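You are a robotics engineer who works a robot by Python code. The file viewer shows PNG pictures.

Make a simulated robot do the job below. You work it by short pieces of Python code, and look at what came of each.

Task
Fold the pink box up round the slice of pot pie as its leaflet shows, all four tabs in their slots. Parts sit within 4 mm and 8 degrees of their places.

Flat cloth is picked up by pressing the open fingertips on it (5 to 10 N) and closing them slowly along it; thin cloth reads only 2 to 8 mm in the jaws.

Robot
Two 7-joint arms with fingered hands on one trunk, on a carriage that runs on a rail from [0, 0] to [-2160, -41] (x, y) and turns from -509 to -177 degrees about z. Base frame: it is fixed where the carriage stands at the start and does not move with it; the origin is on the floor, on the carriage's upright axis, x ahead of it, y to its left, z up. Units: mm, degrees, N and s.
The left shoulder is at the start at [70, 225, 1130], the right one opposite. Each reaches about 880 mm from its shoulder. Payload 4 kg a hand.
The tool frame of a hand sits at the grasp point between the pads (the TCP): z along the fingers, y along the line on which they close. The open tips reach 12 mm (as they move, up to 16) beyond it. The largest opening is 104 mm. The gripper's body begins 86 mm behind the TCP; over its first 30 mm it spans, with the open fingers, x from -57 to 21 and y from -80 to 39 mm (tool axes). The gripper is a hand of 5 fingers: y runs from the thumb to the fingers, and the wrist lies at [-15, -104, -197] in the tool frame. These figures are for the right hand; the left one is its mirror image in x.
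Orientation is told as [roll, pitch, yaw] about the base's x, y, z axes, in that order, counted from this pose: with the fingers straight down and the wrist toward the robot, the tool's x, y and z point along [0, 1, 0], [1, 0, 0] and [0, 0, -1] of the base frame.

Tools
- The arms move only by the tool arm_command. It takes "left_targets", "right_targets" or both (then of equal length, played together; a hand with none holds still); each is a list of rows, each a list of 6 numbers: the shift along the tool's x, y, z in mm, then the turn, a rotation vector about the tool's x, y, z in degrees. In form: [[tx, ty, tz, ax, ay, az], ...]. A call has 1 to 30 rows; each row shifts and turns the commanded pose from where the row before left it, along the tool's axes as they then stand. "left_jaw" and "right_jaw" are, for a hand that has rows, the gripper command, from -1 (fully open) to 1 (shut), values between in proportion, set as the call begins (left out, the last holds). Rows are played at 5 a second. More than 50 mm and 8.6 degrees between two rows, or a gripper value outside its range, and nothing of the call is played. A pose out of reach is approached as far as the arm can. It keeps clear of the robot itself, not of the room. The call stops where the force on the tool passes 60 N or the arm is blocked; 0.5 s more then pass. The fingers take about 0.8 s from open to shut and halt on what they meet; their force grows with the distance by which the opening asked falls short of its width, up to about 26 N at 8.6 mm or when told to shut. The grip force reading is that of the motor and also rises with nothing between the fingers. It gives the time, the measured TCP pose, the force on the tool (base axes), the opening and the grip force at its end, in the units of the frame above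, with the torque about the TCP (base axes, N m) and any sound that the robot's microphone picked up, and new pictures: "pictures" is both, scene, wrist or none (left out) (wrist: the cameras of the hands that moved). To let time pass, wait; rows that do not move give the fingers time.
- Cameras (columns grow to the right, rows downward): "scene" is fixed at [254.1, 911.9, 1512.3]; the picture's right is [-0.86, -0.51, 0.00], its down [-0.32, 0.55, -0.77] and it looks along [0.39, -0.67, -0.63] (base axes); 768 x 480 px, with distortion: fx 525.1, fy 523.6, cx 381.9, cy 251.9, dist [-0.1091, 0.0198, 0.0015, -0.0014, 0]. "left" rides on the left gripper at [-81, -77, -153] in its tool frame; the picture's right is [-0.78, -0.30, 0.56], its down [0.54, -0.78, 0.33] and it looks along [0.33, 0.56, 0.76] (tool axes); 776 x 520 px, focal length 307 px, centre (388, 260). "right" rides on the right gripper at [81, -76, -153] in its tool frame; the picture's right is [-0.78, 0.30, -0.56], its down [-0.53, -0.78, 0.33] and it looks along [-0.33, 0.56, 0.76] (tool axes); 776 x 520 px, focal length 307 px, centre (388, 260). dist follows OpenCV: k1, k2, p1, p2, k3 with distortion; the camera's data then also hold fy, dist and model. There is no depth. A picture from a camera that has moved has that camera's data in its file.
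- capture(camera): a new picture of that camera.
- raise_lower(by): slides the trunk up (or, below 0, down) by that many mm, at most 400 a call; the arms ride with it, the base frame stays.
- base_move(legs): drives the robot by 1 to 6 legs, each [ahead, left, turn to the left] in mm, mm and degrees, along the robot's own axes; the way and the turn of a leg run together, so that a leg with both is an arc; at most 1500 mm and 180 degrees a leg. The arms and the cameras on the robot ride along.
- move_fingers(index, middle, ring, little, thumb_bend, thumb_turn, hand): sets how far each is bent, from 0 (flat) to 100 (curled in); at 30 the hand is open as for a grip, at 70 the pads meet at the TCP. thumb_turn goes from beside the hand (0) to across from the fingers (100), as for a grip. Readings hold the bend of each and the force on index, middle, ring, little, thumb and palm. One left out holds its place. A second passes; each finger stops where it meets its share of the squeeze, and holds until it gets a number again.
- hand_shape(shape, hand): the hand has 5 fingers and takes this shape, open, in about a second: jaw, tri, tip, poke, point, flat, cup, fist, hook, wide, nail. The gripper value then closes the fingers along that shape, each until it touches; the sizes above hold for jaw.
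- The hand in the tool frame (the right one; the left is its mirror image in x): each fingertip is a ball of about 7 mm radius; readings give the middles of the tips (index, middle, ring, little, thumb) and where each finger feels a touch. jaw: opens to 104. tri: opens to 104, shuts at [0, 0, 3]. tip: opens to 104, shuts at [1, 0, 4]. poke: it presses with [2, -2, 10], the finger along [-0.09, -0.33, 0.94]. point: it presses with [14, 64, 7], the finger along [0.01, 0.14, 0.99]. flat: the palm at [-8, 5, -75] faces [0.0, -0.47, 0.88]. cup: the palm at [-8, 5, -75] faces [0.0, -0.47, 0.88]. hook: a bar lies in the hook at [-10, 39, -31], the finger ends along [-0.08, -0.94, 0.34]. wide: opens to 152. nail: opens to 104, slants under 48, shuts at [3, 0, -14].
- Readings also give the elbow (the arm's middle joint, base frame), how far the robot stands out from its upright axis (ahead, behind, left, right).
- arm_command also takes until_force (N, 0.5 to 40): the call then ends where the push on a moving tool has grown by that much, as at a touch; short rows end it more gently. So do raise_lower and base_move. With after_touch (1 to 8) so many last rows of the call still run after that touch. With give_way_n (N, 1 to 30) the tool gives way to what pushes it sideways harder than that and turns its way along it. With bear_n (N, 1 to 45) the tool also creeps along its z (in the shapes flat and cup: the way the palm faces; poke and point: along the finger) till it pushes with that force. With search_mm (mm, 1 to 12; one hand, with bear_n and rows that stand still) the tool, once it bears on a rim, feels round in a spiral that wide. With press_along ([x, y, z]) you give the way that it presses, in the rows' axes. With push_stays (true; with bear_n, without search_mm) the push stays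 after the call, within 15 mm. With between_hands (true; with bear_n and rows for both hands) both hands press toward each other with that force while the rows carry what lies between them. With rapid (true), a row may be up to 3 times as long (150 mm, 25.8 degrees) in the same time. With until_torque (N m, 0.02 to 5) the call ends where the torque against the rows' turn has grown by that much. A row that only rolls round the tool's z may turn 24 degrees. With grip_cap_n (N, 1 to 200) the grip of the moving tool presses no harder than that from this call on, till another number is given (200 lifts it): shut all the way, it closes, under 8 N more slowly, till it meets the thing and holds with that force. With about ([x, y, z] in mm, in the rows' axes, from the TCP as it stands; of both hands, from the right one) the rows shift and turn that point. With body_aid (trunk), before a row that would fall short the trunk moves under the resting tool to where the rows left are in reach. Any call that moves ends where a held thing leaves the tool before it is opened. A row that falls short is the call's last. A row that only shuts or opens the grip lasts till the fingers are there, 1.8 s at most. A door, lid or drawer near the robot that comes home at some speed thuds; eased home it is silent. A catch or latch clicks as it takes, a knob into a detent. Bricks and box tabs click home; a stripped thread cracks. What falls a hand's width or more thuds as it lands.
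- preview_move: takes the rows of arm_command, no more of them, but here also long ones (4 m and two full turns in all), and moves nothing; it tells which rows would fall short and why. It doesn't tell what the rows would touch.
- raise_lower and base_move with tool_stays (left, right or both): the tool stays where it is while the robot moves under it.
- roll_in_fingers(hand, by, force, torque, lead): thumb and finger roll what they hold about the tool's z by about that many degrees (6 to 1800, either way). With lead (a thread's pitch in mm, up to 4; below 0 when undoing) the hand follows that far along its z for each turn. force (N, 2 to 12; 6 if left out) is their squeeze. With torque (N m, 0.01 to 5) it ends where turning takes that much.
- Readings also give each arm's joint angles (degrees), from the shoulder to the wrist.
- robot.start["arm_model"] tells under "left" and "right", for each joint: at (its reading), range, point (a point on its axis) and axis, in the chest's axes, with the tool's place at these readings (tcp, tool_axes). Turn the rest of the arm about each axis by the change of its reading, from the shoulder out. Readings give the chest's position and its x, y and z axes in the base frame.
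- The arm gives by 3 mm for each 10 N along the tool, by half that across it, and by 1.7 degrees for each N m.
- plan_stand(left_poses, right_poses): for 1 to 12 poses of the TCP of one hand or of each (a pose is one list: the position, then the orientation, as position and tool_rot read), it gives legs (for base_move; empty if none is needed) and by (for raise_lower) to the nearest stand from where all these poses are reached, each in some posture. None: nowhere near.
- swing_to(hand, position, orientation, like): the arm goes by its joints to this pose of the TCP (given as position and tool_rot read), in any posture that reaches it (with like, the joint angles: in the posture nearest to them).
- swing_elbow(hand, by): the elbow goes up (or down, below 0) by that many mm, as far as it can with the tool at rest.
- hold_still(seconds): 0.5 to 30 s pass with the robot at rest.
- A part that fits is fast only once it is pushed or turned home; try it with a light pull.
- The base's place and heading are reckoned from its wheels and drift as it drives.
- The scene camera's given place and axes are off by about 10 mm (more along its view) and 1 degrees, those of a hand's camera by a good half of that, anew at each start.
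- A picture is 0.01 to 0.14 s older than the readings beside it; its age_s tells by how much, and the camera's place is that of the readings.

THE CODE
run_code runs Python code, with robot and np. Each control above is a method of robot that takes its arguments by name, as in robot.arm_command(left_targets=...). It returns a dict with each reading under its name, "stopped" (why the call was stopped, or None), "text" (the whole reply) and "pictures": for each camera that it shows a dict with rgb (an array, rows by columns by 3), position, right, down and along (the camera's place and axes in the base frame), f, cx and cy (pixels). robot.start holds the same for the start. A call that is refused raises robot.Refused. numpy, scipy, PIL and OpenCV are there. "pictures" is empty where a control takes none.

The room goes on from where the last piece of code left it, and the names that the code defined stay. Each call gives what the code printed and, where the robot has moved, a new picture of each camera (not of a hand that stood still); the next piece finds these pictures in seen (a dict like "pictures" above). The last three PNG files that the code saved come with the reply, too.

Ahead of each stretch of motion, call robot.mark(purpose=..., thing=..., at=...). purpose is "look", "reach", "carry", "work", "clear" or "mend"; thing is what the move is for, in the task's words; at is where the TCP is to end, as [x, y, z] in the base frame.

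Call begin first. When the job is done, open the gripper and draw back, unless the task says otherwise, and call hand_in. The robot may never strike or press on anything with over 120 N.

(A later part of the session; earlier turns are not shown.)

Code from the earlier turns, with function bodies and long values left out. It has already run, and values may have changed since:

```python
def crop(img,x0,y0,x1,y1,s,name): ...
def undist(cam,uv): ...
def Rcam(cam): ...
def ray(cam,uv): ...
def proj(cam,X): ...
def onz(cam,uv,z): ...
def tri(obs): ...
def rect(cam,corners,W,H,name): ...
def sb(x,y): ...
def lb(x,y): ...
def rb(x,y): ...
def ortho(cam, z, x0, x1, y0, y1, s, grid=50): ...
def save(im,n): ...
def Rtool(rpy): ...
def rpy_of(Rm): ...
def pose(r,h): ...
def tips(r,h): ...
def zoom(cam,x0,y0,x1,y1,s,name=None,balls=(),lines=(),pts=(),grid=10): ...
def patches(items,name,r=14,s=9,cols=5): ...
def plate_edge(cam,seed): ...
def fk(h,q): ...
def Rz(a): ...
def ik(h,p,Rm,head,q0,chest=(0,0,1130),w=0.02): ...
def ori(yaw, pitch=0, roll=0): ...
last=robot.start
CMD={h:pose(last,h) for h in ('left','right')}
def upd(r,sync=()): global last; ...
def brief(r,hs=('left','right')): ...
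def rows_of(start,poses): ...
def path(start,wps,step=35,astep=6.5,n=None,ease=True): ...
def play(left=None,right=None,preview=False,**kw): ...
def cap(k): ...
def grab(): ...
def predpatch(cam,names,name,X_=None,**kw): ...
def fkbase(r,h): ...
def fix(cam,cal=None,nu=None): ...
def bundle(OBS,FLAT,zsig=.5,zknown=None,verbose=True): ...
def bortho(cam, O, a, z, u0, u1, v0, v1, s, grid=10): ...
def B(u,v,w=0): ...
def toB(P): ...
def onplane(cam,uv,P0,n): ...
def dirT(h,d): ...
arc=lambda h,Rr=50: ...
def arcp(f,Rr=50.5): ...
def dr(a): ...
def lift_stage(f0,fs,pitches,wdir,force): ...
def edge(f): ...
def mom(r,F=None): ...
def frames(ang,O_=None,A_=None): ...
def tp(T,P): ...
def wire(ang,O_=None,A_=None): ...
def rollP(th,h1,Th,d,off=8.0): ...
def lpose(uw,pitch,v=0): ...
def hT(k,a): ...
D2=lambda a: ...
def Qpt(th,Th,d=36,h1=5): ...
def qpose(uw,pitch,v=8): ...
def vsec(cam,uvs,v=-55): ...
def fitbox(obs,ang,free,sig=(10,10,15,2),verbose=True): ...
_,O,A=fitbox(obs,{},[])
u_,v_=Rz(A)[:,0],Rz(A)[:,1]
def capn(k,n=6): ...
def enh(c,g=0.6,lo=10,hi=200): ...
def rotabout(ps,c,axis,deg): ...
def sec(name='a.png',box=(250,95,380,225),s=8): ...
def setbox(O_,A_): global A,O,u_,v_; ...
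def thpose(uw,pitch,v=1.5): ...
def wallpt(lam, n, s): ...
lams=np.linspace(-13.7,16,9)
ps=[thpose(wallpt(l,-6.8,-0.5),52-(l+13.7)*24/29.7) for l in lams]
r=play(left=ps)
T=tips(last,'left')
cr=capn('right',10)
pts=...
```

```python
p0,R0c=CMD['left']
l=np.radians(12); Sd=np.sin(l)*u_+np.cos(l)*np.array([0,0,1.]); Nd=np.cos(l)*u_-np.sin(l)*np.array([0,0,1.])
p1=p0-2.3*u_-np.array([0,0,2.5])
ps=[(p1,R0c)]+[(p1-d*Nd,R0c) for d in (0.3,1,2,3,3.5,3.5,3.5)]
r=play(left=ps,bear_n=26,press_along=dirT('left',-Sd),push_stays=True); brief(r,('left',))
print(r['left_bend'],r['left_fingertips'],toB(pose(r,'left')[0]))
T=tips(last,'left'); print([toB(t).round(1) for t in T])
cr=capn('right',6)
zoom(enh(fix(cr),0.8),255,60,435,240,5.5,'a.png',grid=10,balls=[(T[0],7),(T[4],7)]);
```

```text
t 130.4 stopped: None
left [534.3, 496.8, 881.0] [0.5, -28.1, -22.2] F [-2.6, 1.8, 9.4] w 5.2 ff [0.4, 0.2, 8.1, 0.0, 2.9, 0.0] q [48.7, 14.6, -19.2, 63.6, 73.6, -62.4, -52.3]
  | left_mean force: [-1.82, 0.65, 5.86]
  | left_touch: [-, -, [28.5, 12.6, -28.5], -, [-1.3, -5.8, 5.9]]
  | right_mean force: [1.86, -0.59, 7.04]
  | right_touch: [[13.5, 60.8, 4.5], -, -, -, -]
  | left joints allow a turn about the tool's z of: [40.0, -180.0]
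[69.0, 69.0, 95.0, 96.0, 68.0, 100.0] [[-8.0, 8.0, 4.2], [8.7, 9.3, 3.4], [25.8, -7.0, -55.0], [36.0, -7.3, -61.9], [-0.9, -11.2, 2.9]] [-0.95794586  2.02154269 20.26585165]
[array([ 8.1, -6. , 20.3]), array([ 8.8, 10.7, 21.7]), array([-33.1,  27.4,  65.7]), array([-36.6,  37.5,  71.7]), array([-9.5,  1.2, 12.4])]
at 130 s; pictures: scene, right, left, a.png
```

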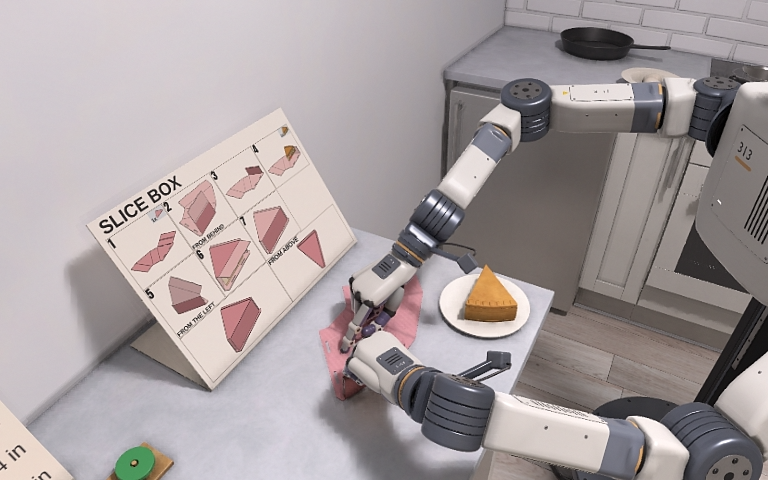

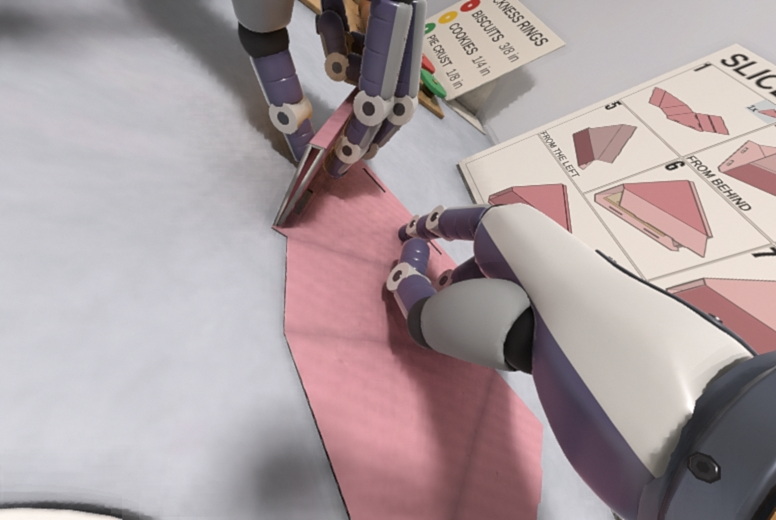

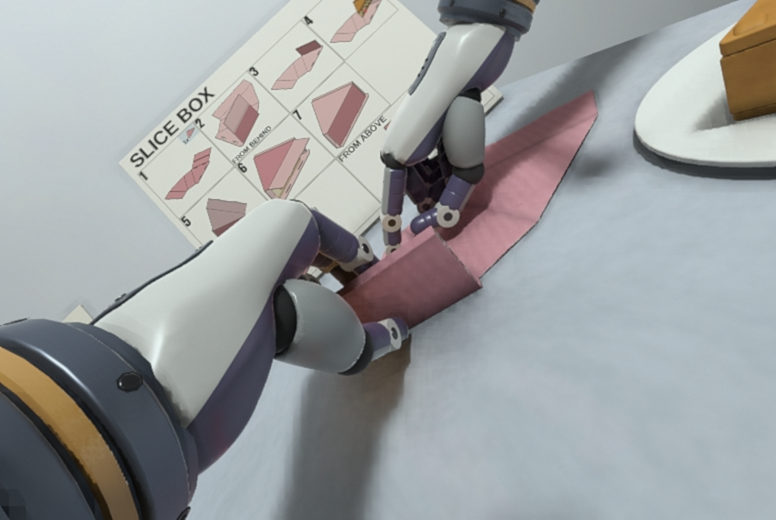

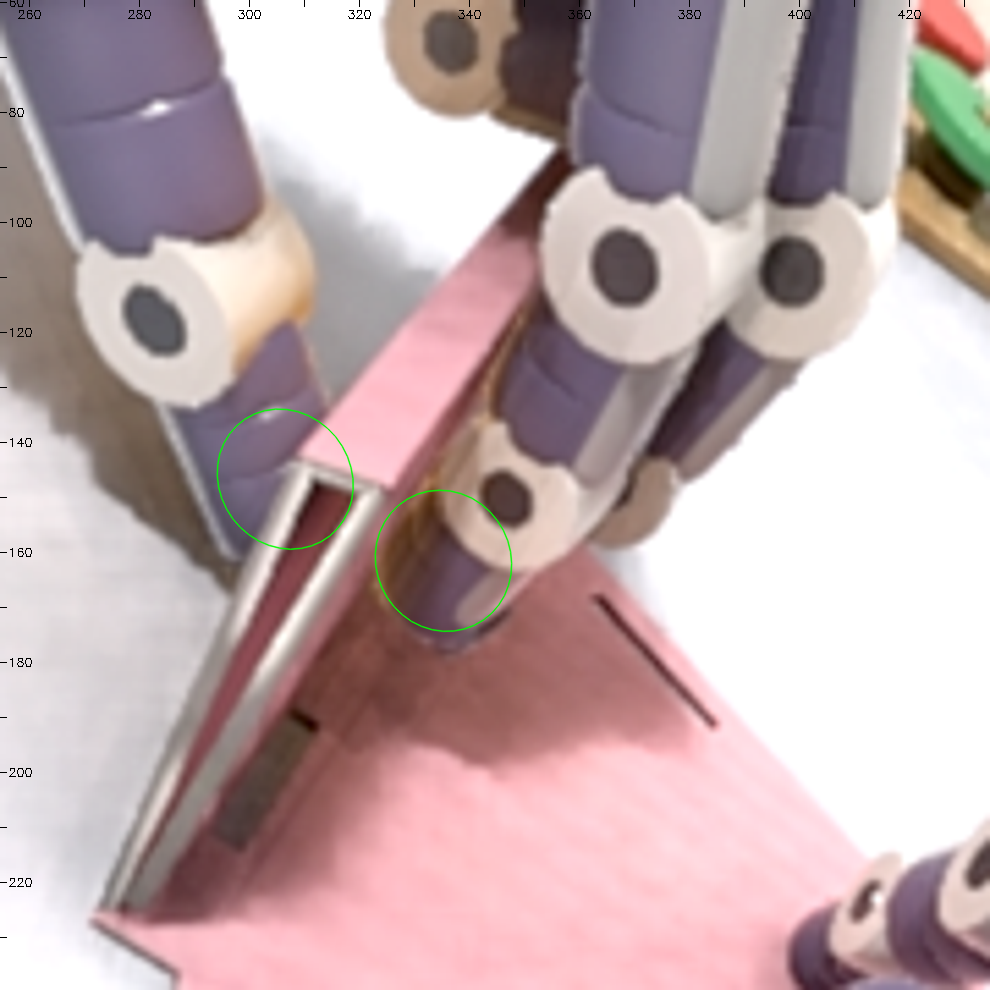

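```python
zoom(enh(fix(cr),0.7),300,20,420,160,7,'a.png',grid=10)
pts={'fl0':(271.5,227),'wallbot':(275,225),'flapbot':(279,225.5),'stripTopL':(309,142.3),'stripTopR':(326,148)}
print({k:vsec(cr,[p],-54)[0][[0,2]].tolist() for k,p in pts.items()})
print('DIP',vsec(cr,[(337,67)],20),'under',vsec(cr,[(341,81),(357,86)],28))
print(toB(pose(last,'left')[0]),toB(CMD['left'][0]))
```

```text
{'fl0': [-0.2, -3.1], 'wallbot': [0.6, -0.6], 'flapbot': [2.3, 0.6], 'stripTopL': [-5.8, 48.0], 'stripTopR': [0.6, 50.5]}
DIP [[-18.5  20.   52.6]] under [[-13.9  28.   45.5]
 [ -5.1  28.   49.4]]
[-0.95794586  2.02154269 20.26585165] [-0.95794586  2.02154269 20.26585165]
at 130 s; pictures: a.png
```

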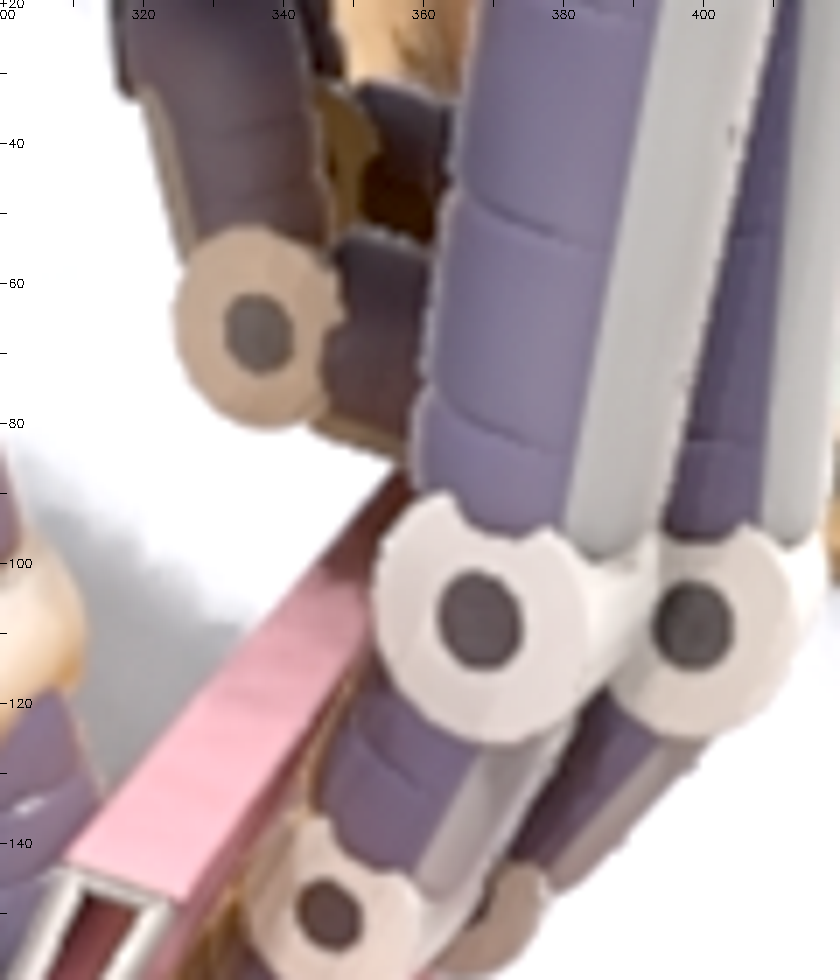

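```python
robot.mark(purpose='mend',thing='pink box: back wall tabs',at=B(-7,1.5,28).round().tolist())
ps=path(CMD['left'],[(B(-3,1.5,28),ori(A,22)),(B(-7.5,1.5,28),ori(A,-4))],step=10,astep=7)
r=play(left=ps,left_jaw=1-2*22/104); brief(r,('left',))
r=upd(robot.move_fingers(hand='left',thumb_bend=69.5,index=58,middle=58,ring=95,little=100)); brief(r,('left',))
print(r['left_bend'],r['left_fingertips'],toB(pose(r,'left')[0]))
T=tips(last,'left'); print([toB(t).round(1) for t in T])
cr=capn('right',6)
zoom(enh(fix(cr),0.8),255,40,455,240,5,'a.png',grid=10,balls=[(T[0],7),(T[4],7)]);
```

```text
t 132.1 stopped: None
left [528.6, 496.9, 885.0] [-0.3, 3.9, -22.1] F [0.8, -0.8, 4.4] w 21.8 ff [0.8, 0.8, 4.1, 0.0, 0.1, 0.0] q [67.1, 9.7, -35.1, 48.2, 58.0, -80.2, -37.5]
  | left_touch: [[-9.1, 13.3, 3.4], [9.8, 11.8, 4.2], [29.5, 14.9, -29.2], -, -]
  | right_touch: [[14.0, 60.7, 5.2], -, -, -, -]
  | left joints allow a turn about the tool's z of: [20.0, -130.0]
t 133.3 stopped: None
left [528.8, 496.5, 884.9] [-0.2, 3.7, -22.2] F [-0.1, -1.8, 5.0] w 19.4 ff [0.0, 0.0, 5.6, 0.0, 0.0, 0.0] q [67.1, 9.7, -35.0, 48.5, 58.0, -80.2, -37.5]
  | left_mean force: [0.11, -0.27, 4.31]
  | left_touch: [-, -, [28.0, 12.4, -27.4], -, -]
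  | right_mean force: [1.54, -0.05, 7.0]
  | right_touch: [[13.8, 61.2, 4.1], -, -, -, -]
[57.0, 58.0, 93.0, 100.0, 69.0, 100.0] [[-9.1, 24.2, 4.1], [8.4, 21.3, 4.1], [23.7, -11.7, -51.2], [35.7, -9.2, -66.8], [-0.9, -9.4, 3.0]] [-5.94021789 -0.32727946 24.16585165]
[array([17.9, -9.5, 18.5]), array([15.1,  8. , 18.7]), array([-14.3,  23.6,  75.9]), array([-10.8,  35.6,  91.3]), array([-15.5,  -1.2,  21.8])]
at 134 s; pictures: scene, left, a.png
```

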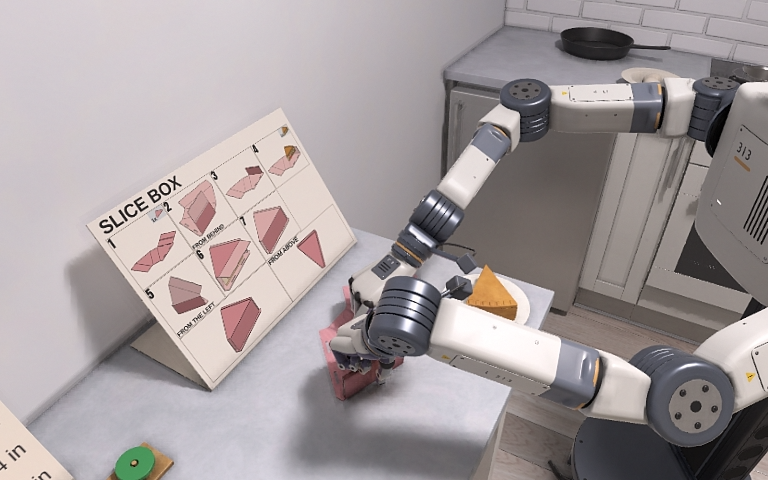

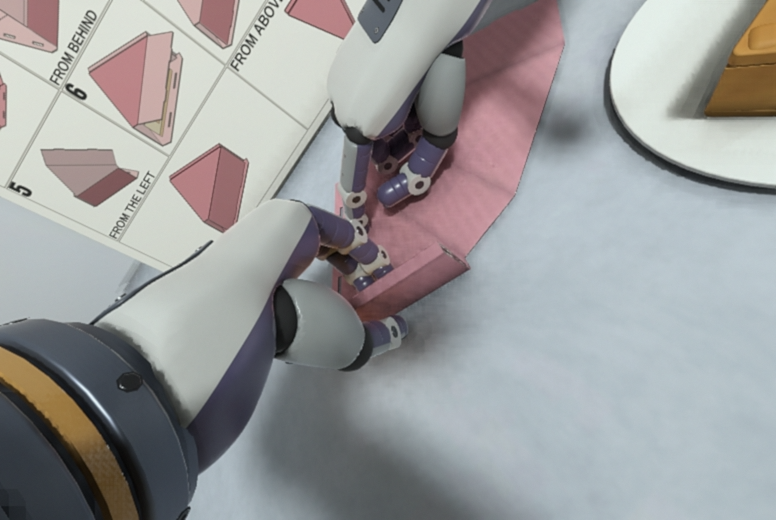

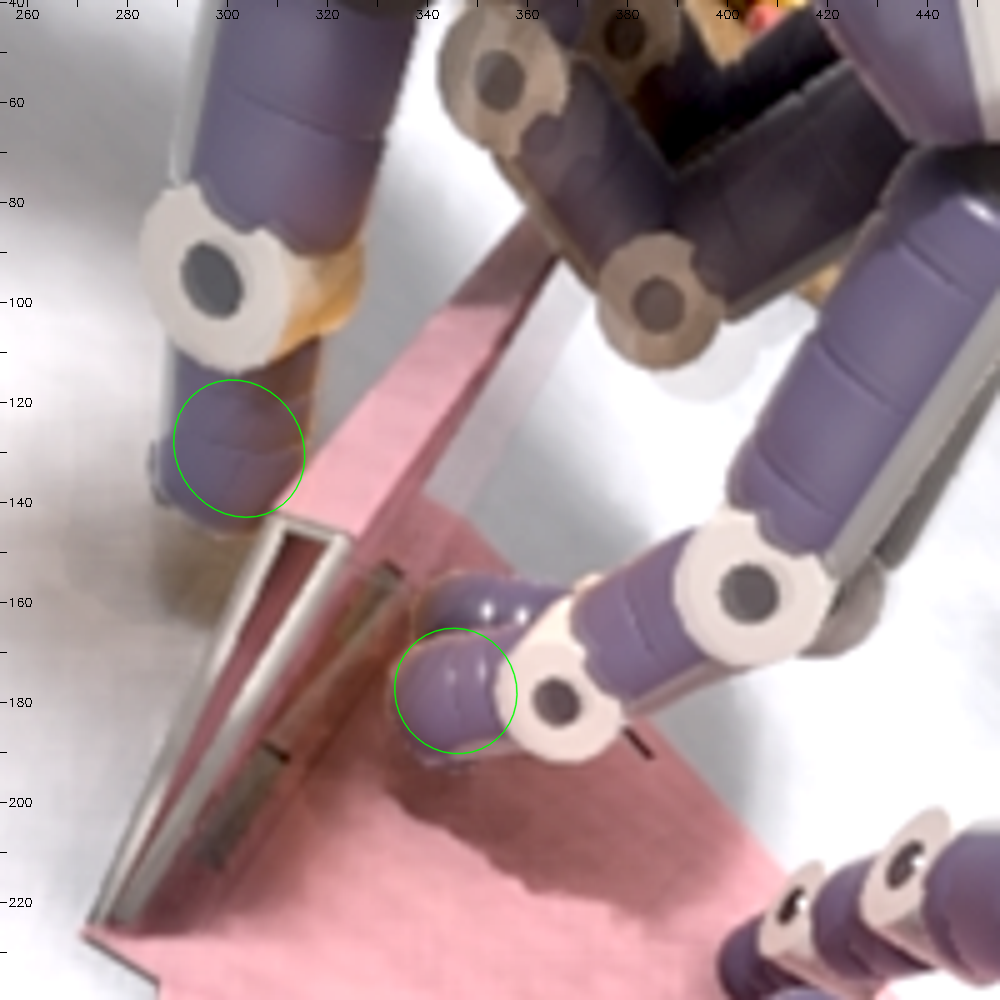

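```python
ps=path(CMD['left'],[(B(-7,1.5,33),ori(A,-4)),(B(-2.5,1.5,33),ori(A,-4))],step=3)
r=play(left=ps); brief(r,('left',))
print(r['left_bend'],r['left_fingertips'],toB(pose(r,'left')[0]))
T=tips(last,'left'); print([toB(t).round(1) for t in T])
cr=capn('right',6)
zoom(enh(fix(cr),0.8),255,40,455,240,5,'a.png',grid=10,balls=[(T[0],7),(T[4],7)]);
zoom(enh(fix(cr),0.6),262,175,327,240,15,'b.png',grid=5);
```

```text
t 135.3 stopped: None
left [533.7, 497.9, 886.7] [-0.6, 4.0, -22.3] F [-0.4, -0.8, -1.3] w 20.1 ff [0.0, 0.0, 0.1, 0.0, 0.5, 0.1] q [68.3, 8.8, -35.0, 46.0, 58.1, -80.1, -38.3]
  | left_touch: [-, -, -, -, [-0.3, -3.2, 1.2]]
  | right_touch: [[14.4, 62.8, 4.2], -, -, -, -]
  | left joints allow a turn about the tool's z of: [20.0, -120.0]
[57.0, 57.0, 95.0, 100.0, 68.0, 100.0] [[-8.0, 23.4, 3.9], [10.2, 22.9, 3.8], [24.0, -15.0, -54.8], [35.7, -9.2, -66.8], [-0.1, -9.5, 2.8]] [-1.92796926  2.81467232 25.96585165]
[array([21.1, -5.3, 20.5]), array([20.7, 12.9, 20.5]), array([-13. ,  27.4,  81.4]), array([-6.4, 39.2, 92.9]), array([-11.6,   2.7,  23.8])]
at 135 s; pictures: scene, left, a.png, b.png
```

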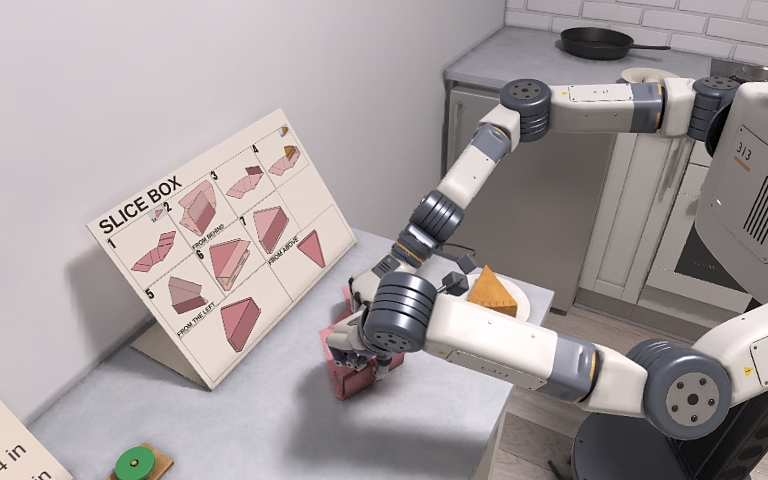

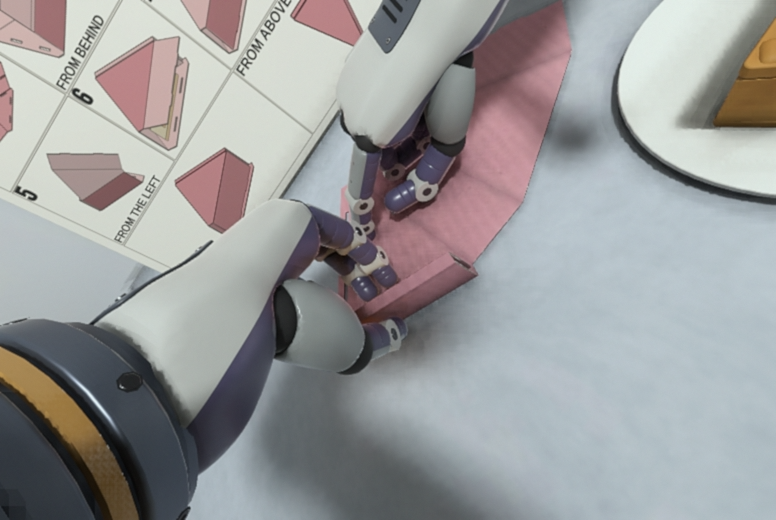

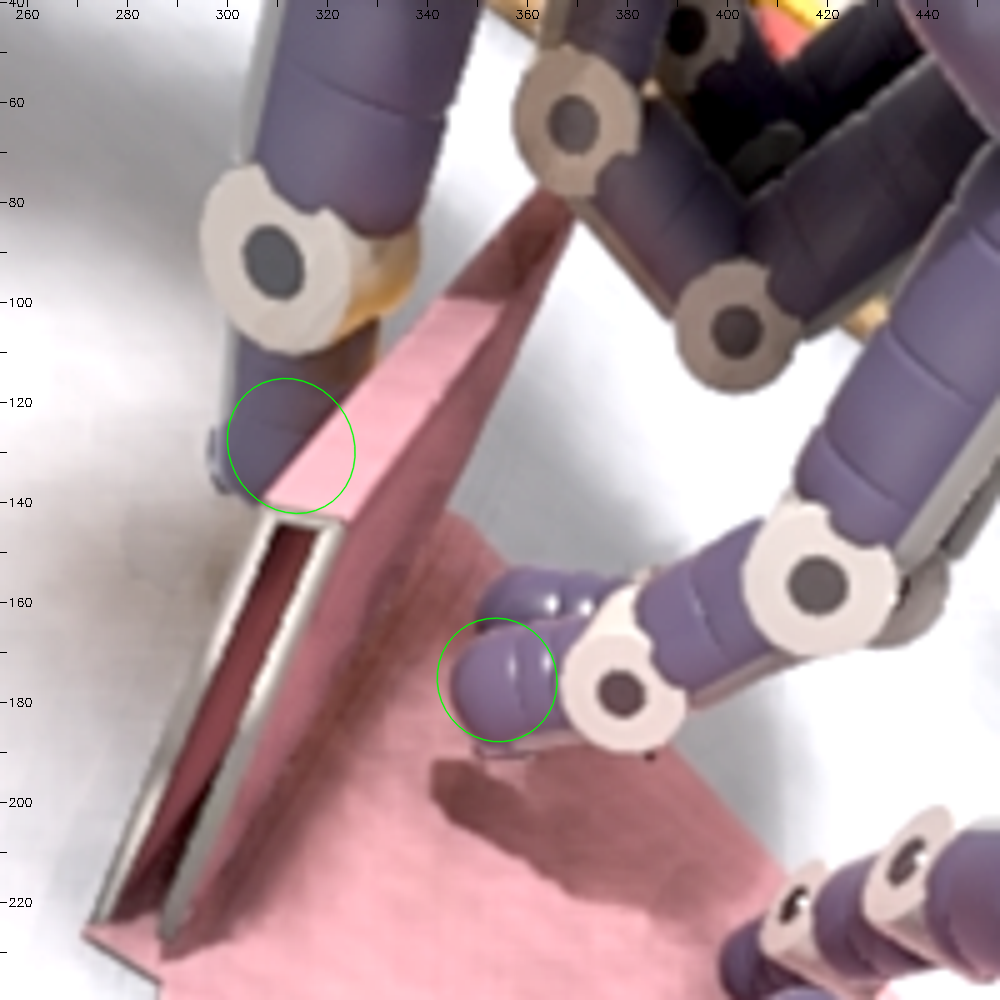

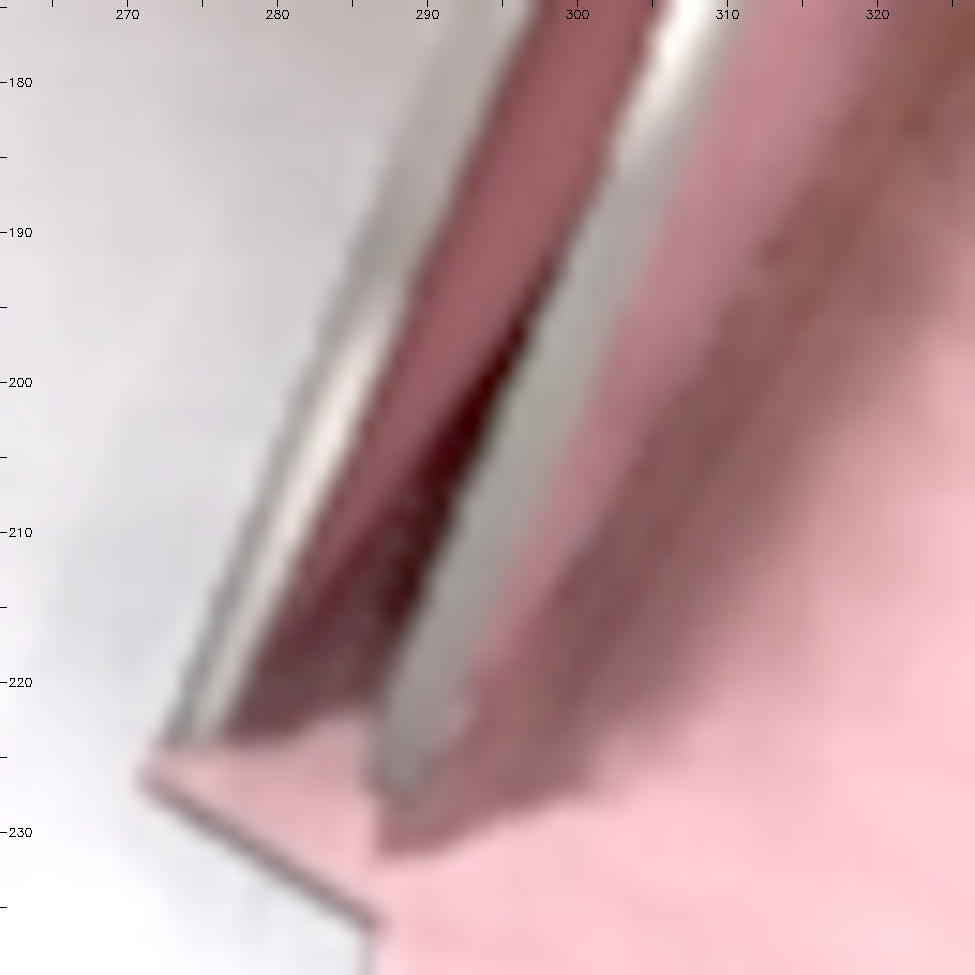

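```python
pts={'fl0':(270.7,226.3),'wallbot':(274.3,224.3),'flapbot':(288,227.7),'stripTopL':(307.3,139.3),'stripTopR':(324,143.5)}
print({k:vsec(cr,[p],-54)[0][[0,2]].tolist() for k,p in pts.items()})
print('DIP,PIP',vsec(cr,[(369.5,64.5),(402,106)],19),'under',vsec(cr,[(368,79),(389,103)],27))
CMD['left']=pose(last,'left'); print(toB(CMD['left'][0]),rpy_of(CMD['left'][1]))
```

```text
{'fl0': [-0.8, -2.3], 'wallbot': [0.1, 0.2], 'flapbot': [6.2, 3.2], 'stripTopL': [-6.9, 48.9], 'stripTopR': [-1.0, 51.9]}
DIP,PIP [[-5.4 19.  65.6]
 [20.8 19.  61.1]] under [[-2.3 27.  57.2]
 [14.7 27.  55.1]]
[-1.92796926  2.81467232 25.96585165] [ -0.6   4.  -22.3]
at 135 s; pictures: none, as the robot has not moved
```

```python
robot.mark(purpose='work',thing='pink box: back wall tabs into their slots',at=B(8,2.8,23).round().tolist())
ps=path(CMD['left'],[(B(8.1,2.8,23.3),ori(A,-4))],n=6)
r=play(left=ps); brief(r,('left',))
print(r['left_bend'],r['left_fingertips'],toB(pose(r,'left')[0]))
T=tips(last,'left'); print([toB(t).round(1) for t in T])
cr=capn('right',6)
zoom(enh(fix(cr),0.8),255,40,455,240,5,'a.png',grid=10,balls=[(T[0],7),(T[4],7)]);
```

```text
t 136.9 stopped: None
left [539.2, 494.0, 885.9] [0.3, 4.0, -22.1] F [-5.8, 1.4, 4.0] w 16.7 ff [0.0, 0.0, 0.1, 0.0, 6.5, 0.0] q [68.8, 7.7, -35.5, 44.8, 57.3, -79.0, -38.4]
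  | left_touch: [-, -, -, -, [1.6, -1.4, 3.0]]
  | right_touch: [[13.6, 61.5, 4.5], -, -, -, -]
  | left joints allow a turn about the tool's z of: [20.0, -120.0]
  | heard: click, click
[57.0, 57.0, 95.0, 100.0, 66.0, 100.0] [[-8.0, 23.4, 3.9], [10.2, 22.9, 3.8], [24.0, -15.0, -54.8], [35.7, -9.2, -66.8], [1.3, -5.8, 0.6]] [ 4.63571769  1.27259138 25.16585165]
[array([27.7, -6.7, 19.6]), array([27.2, 11.5, 19.8]), array([-6.5, 25. , 81. ]), array([ 0.1, 36.6, 92.6]), array([-1.2,  2.6, 25. ])]
at 137 s; pictures: scene, right, left, a.png
```

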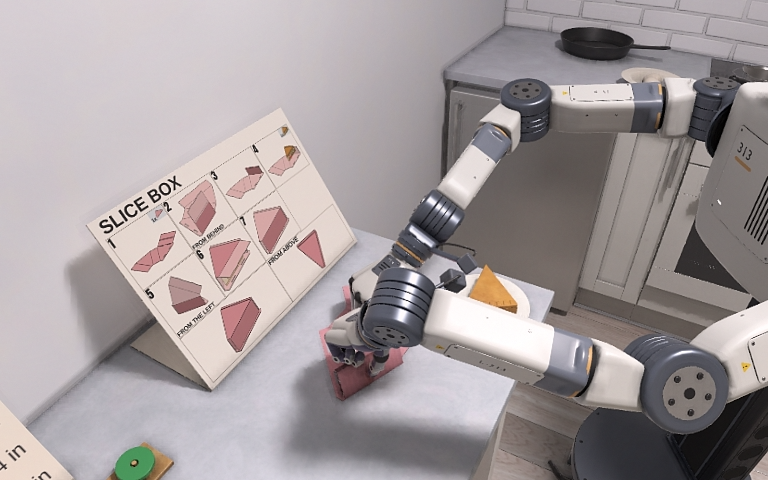

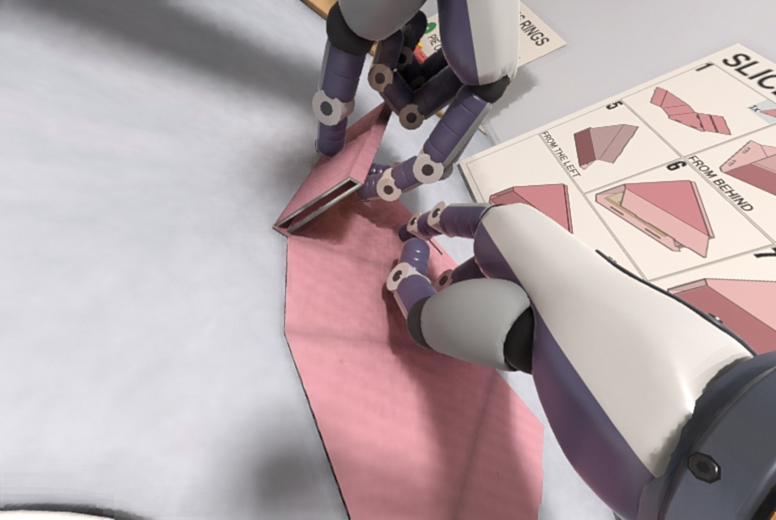

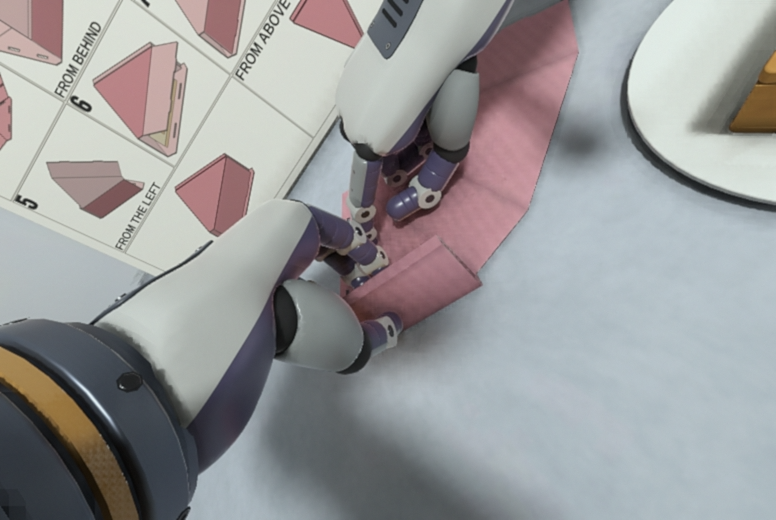

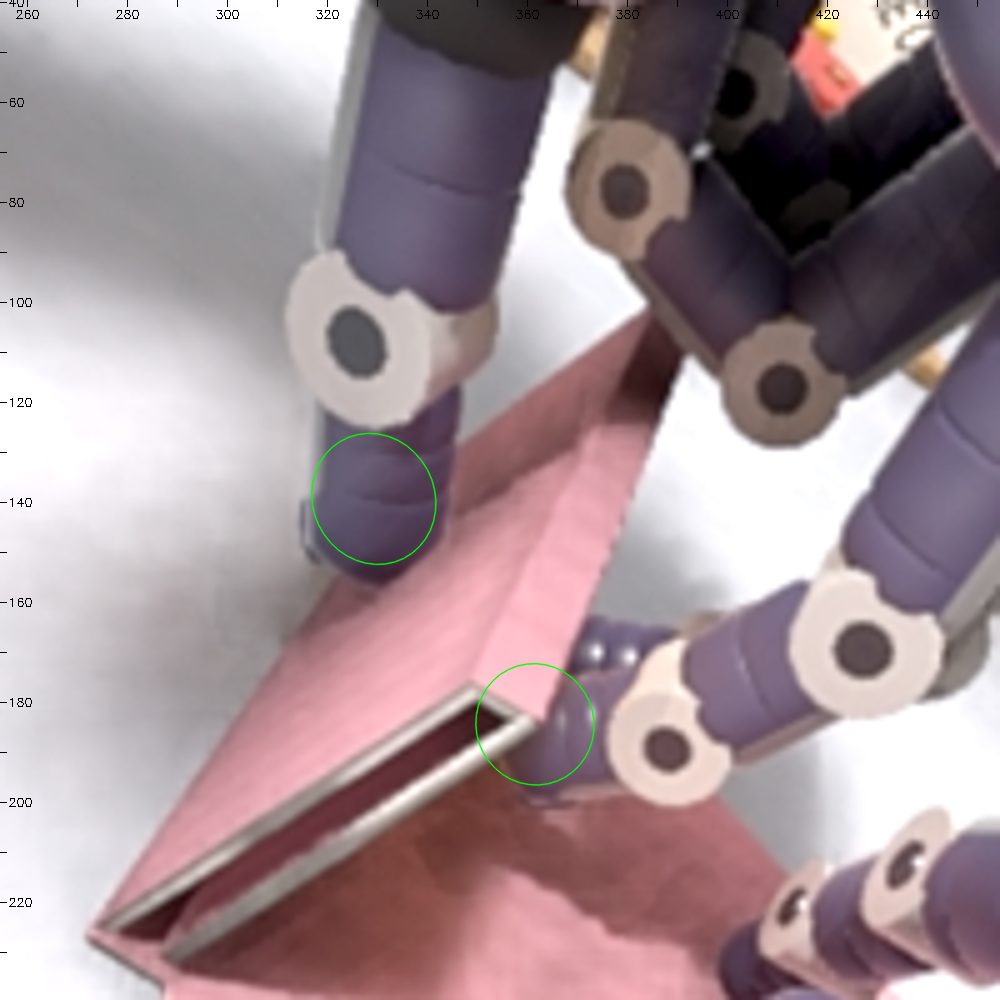

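```python
pa=toB(pose(last,'left')[0]); pc=toB(CMD['left'][0]); print(pa,pc)
# commanded pose: keep the ridge under the link's middle, sink to about 12 N
tgt=(B(pc[0]-3.5,2.8,pc[2]-13.5),ori(A,-6.5))
ps=path(CMD['left'],[tgt],n=6)
r=play(left=ps); brief(r,('left',)); print(r['left_fingertips'],toB(pose(r,'left')[0]))
cr=capn('right',4)
zoom(enh(fix(cr),0.8),255,40,455,240,5,'a.png',grid=10);
```

```text
[ 4.63571769  1.27259138 25.16585165] [ 8.1  2.8 23.3]
t 138.4 stopped: None
left [539.3, 493.9, 881.8] [1.0, 5.6, -22.1] F [-4.1, 0.5, 16.5] w 16.7 ff [0.0, 0.1, 10.2, 0.0, 6.9, 0.0] q [69.3, 7.0, -36.4, 43.1, 56.3, -78.8, -38.8]
  | left_touch: [-, -, [27.7, 12.1, -28.9], -, [0.5, -1.7, 2.1]]
  | right_touch: [[14.2, 61.9, 3.5], -, -, -, -]
  | left joints allow a turn about the tool's z of: [10.0, -120.0]
[[-8.0, 23.4, 3.9], [10.2, 22.9, 3.8], [23.2, -14.2, -54.1], [35.7, -9.2, -66.8], [1.3, -5.8, 0.6]] [ 4.76601097  1.21760357 21.06585165]
at 138 s; pictures: scene, left, a.png
```

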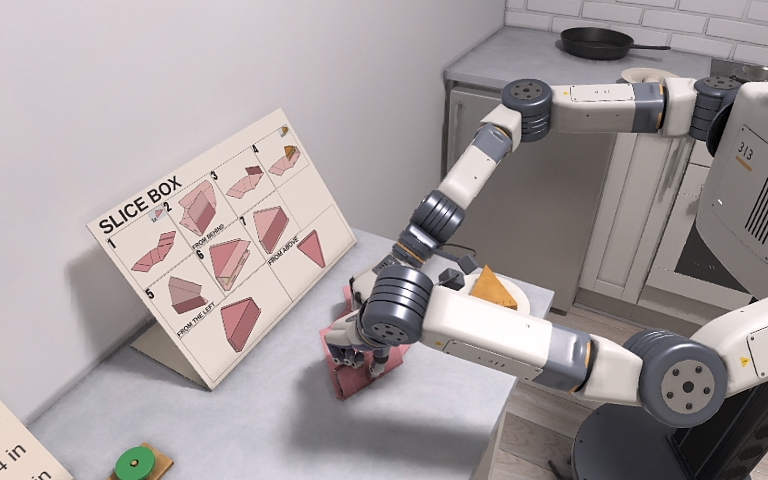

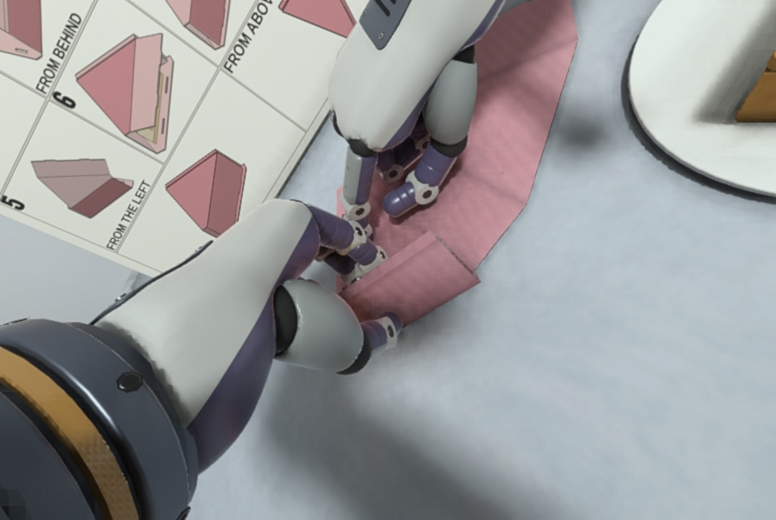

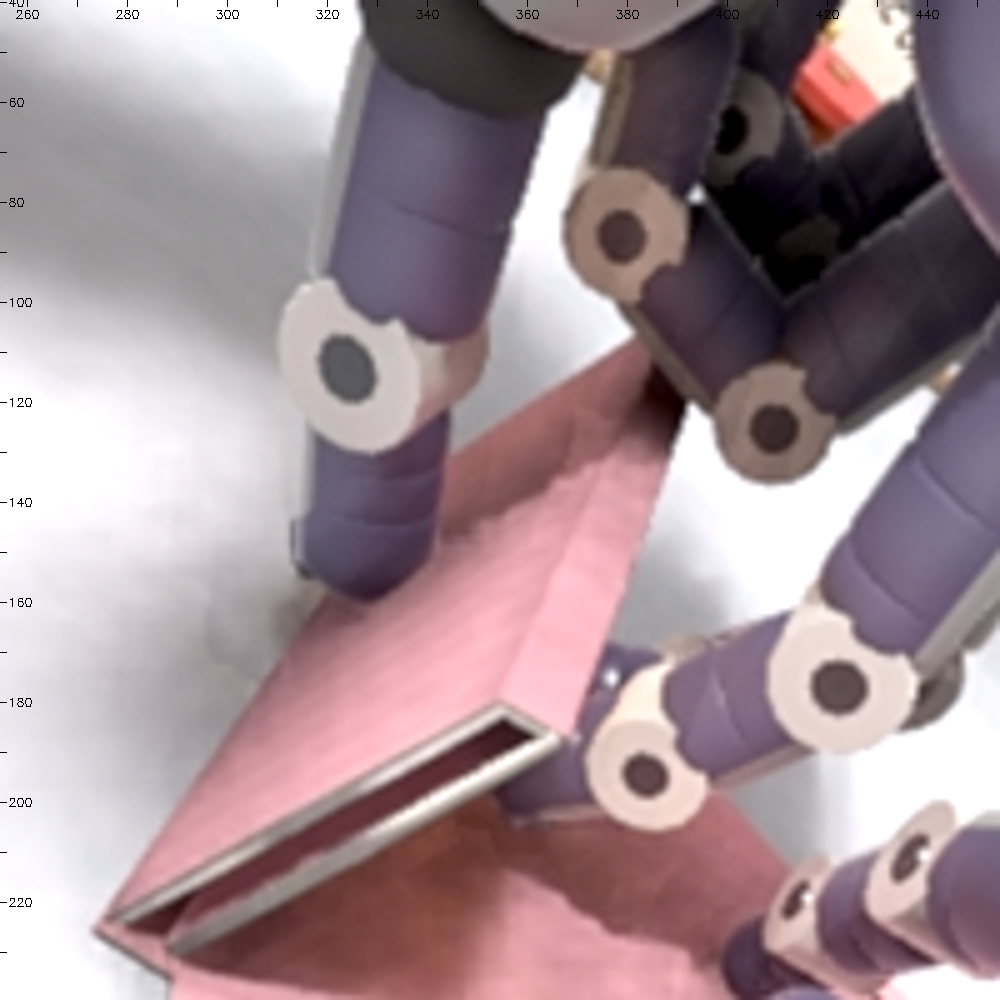

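```python
r=upd(robot.move_fingers(hand='left',thumb_bend=60)); brief(r,('left',)); print(r['left_fingertips'],toB(pose(r,'left')[0]))
pc=toB(CMD['left'][0])
w1=(B(pc[0]-5,2.8,pc[2]-10),ori(A,-6))
w2=(B(pc[0]-10,2.8,pc[2]-10.5),ori(A,-3))
ps=path(CMD['left'],[w1,w2],n=8)
r=play(left=ps); brief(r,('left',)); print(r['left_fingertips'],toB(pose(r,'left')[0]))
cr=capn('right',4)
zoom(enh(fix(cr),0.8),255,40,455,240,5,'a.png',grid=10);
```

```text
t 139.7 stopped: None
left [543.3, 493.2, 880.4] [1.1, 5.4, -22.2] F [2.9, -2.4, 12.1] w 25.0 ff [0.0, 0.0, 12.5, 0.0, 0.0, 0.0] q [69.1, 6.9, -36.4, 43.2, 56.3, -78.4, -38.8]
  | left_mean force: [0.93, -0.14, 13.88]
  | left_touch: [-, -, [28.4, 16.1, -28.2], -, -]
  | right_mean force: [1.83, 0.47, 7.34]
  | right_touch: [[14.0, 62.0, 3.7], -, -, -, -]
[[-8.0, 23.4, 3.9], [10.2, 22.9, 3.8], [24.1, -11.6, -50.9], [35.7, -9.2, -66.8], [2.2, -15.6, 0.8]] [ 8.73520211  2.07522918 19.66585165]
t 141.9 stopped: None
left [533.2, 492.8, 875.5] [0.4, 1.1, -22.1] F [3.0, -2.1, 17.3] w 25.7 ff [17.8, 0.1, 2.8, 0.1, 0.0, 0.0] q [64.9, 9.9, -34.0, 49.6, 58.2, -77.1, -38.5]
  | left_touch: [[-10.1, 26.9, 13.2], -, [30.5, 21.7, -28.5], -, -]
  | right_touch: [[13.4, 61.1, 4.4], -, -, -, -]
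  | left joints allow a turn about the tool's z of: [20.0, -130.0]
  | heard: click, click, click, click, click, click
[[-7.6, 25.8, 5.3], [9.2, 21.7, 4.9], [21.9, -14.2, -58.0], [35.7, -9.2, -66.8], [2.2, -15.6, 0.8]] [-0.47088246 -2.0982594  14.76585165]
at 143 s; pictures: scene, left, a.png
```

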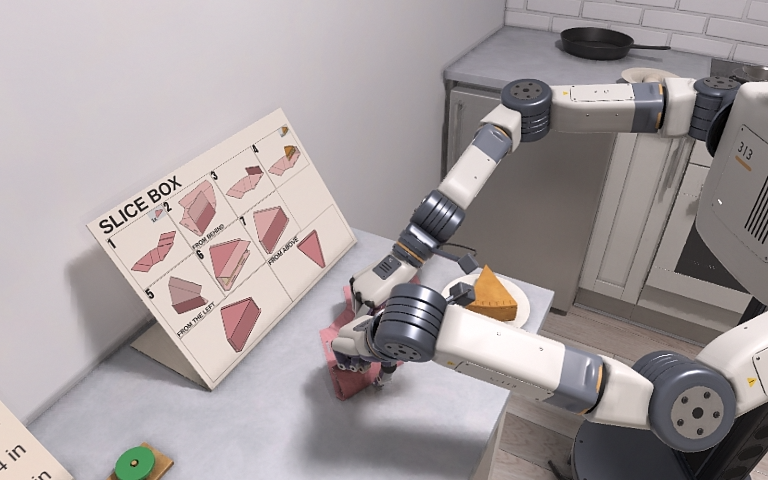

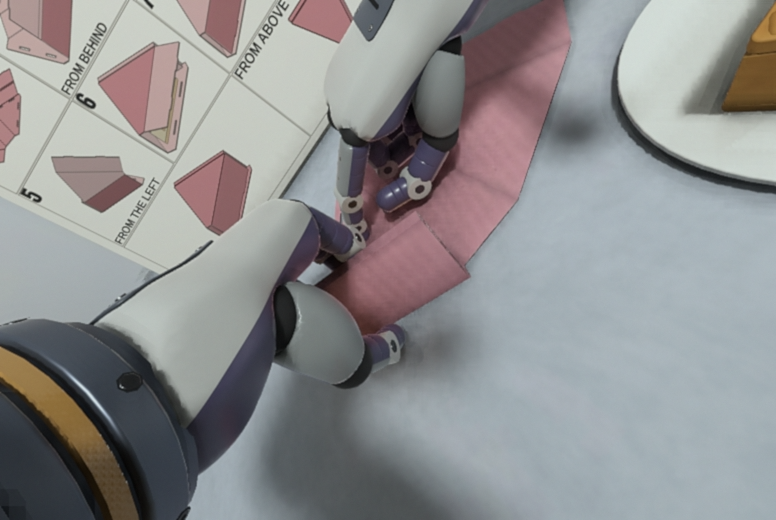

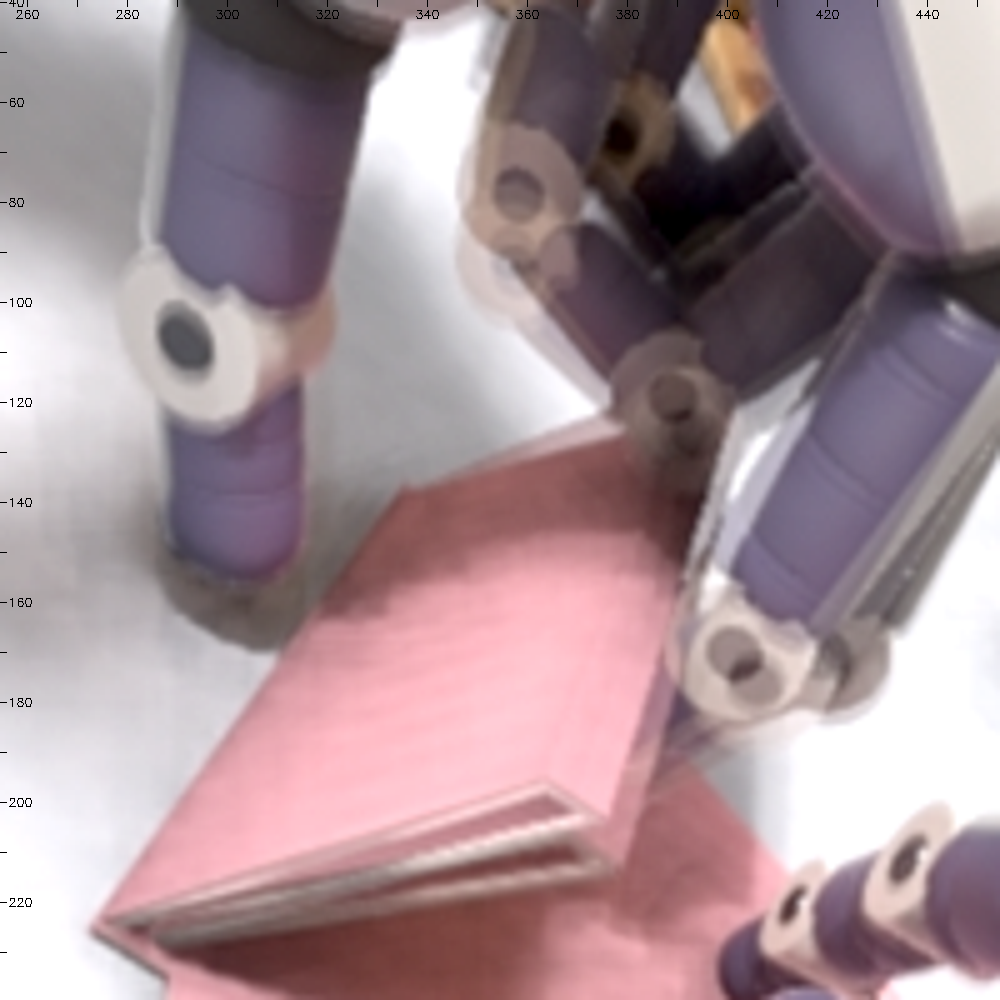

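```python
cr=capn('right',1)
r=upd(robot.capture(camera='right')); 
brief(r,('left',)) if 'left_position' in r else print(r['text'])
cr=capn('right',6)
zoom(enh(fix(cr),0.8),255,40,455,250,4.8,'a.png',grid=10);
zoom(enh(fix(cr),0.7),262,185,392,245,8,'b.png',grid=5);
```

```text
taken
at 143 s; pictures: a.png, b.png
```

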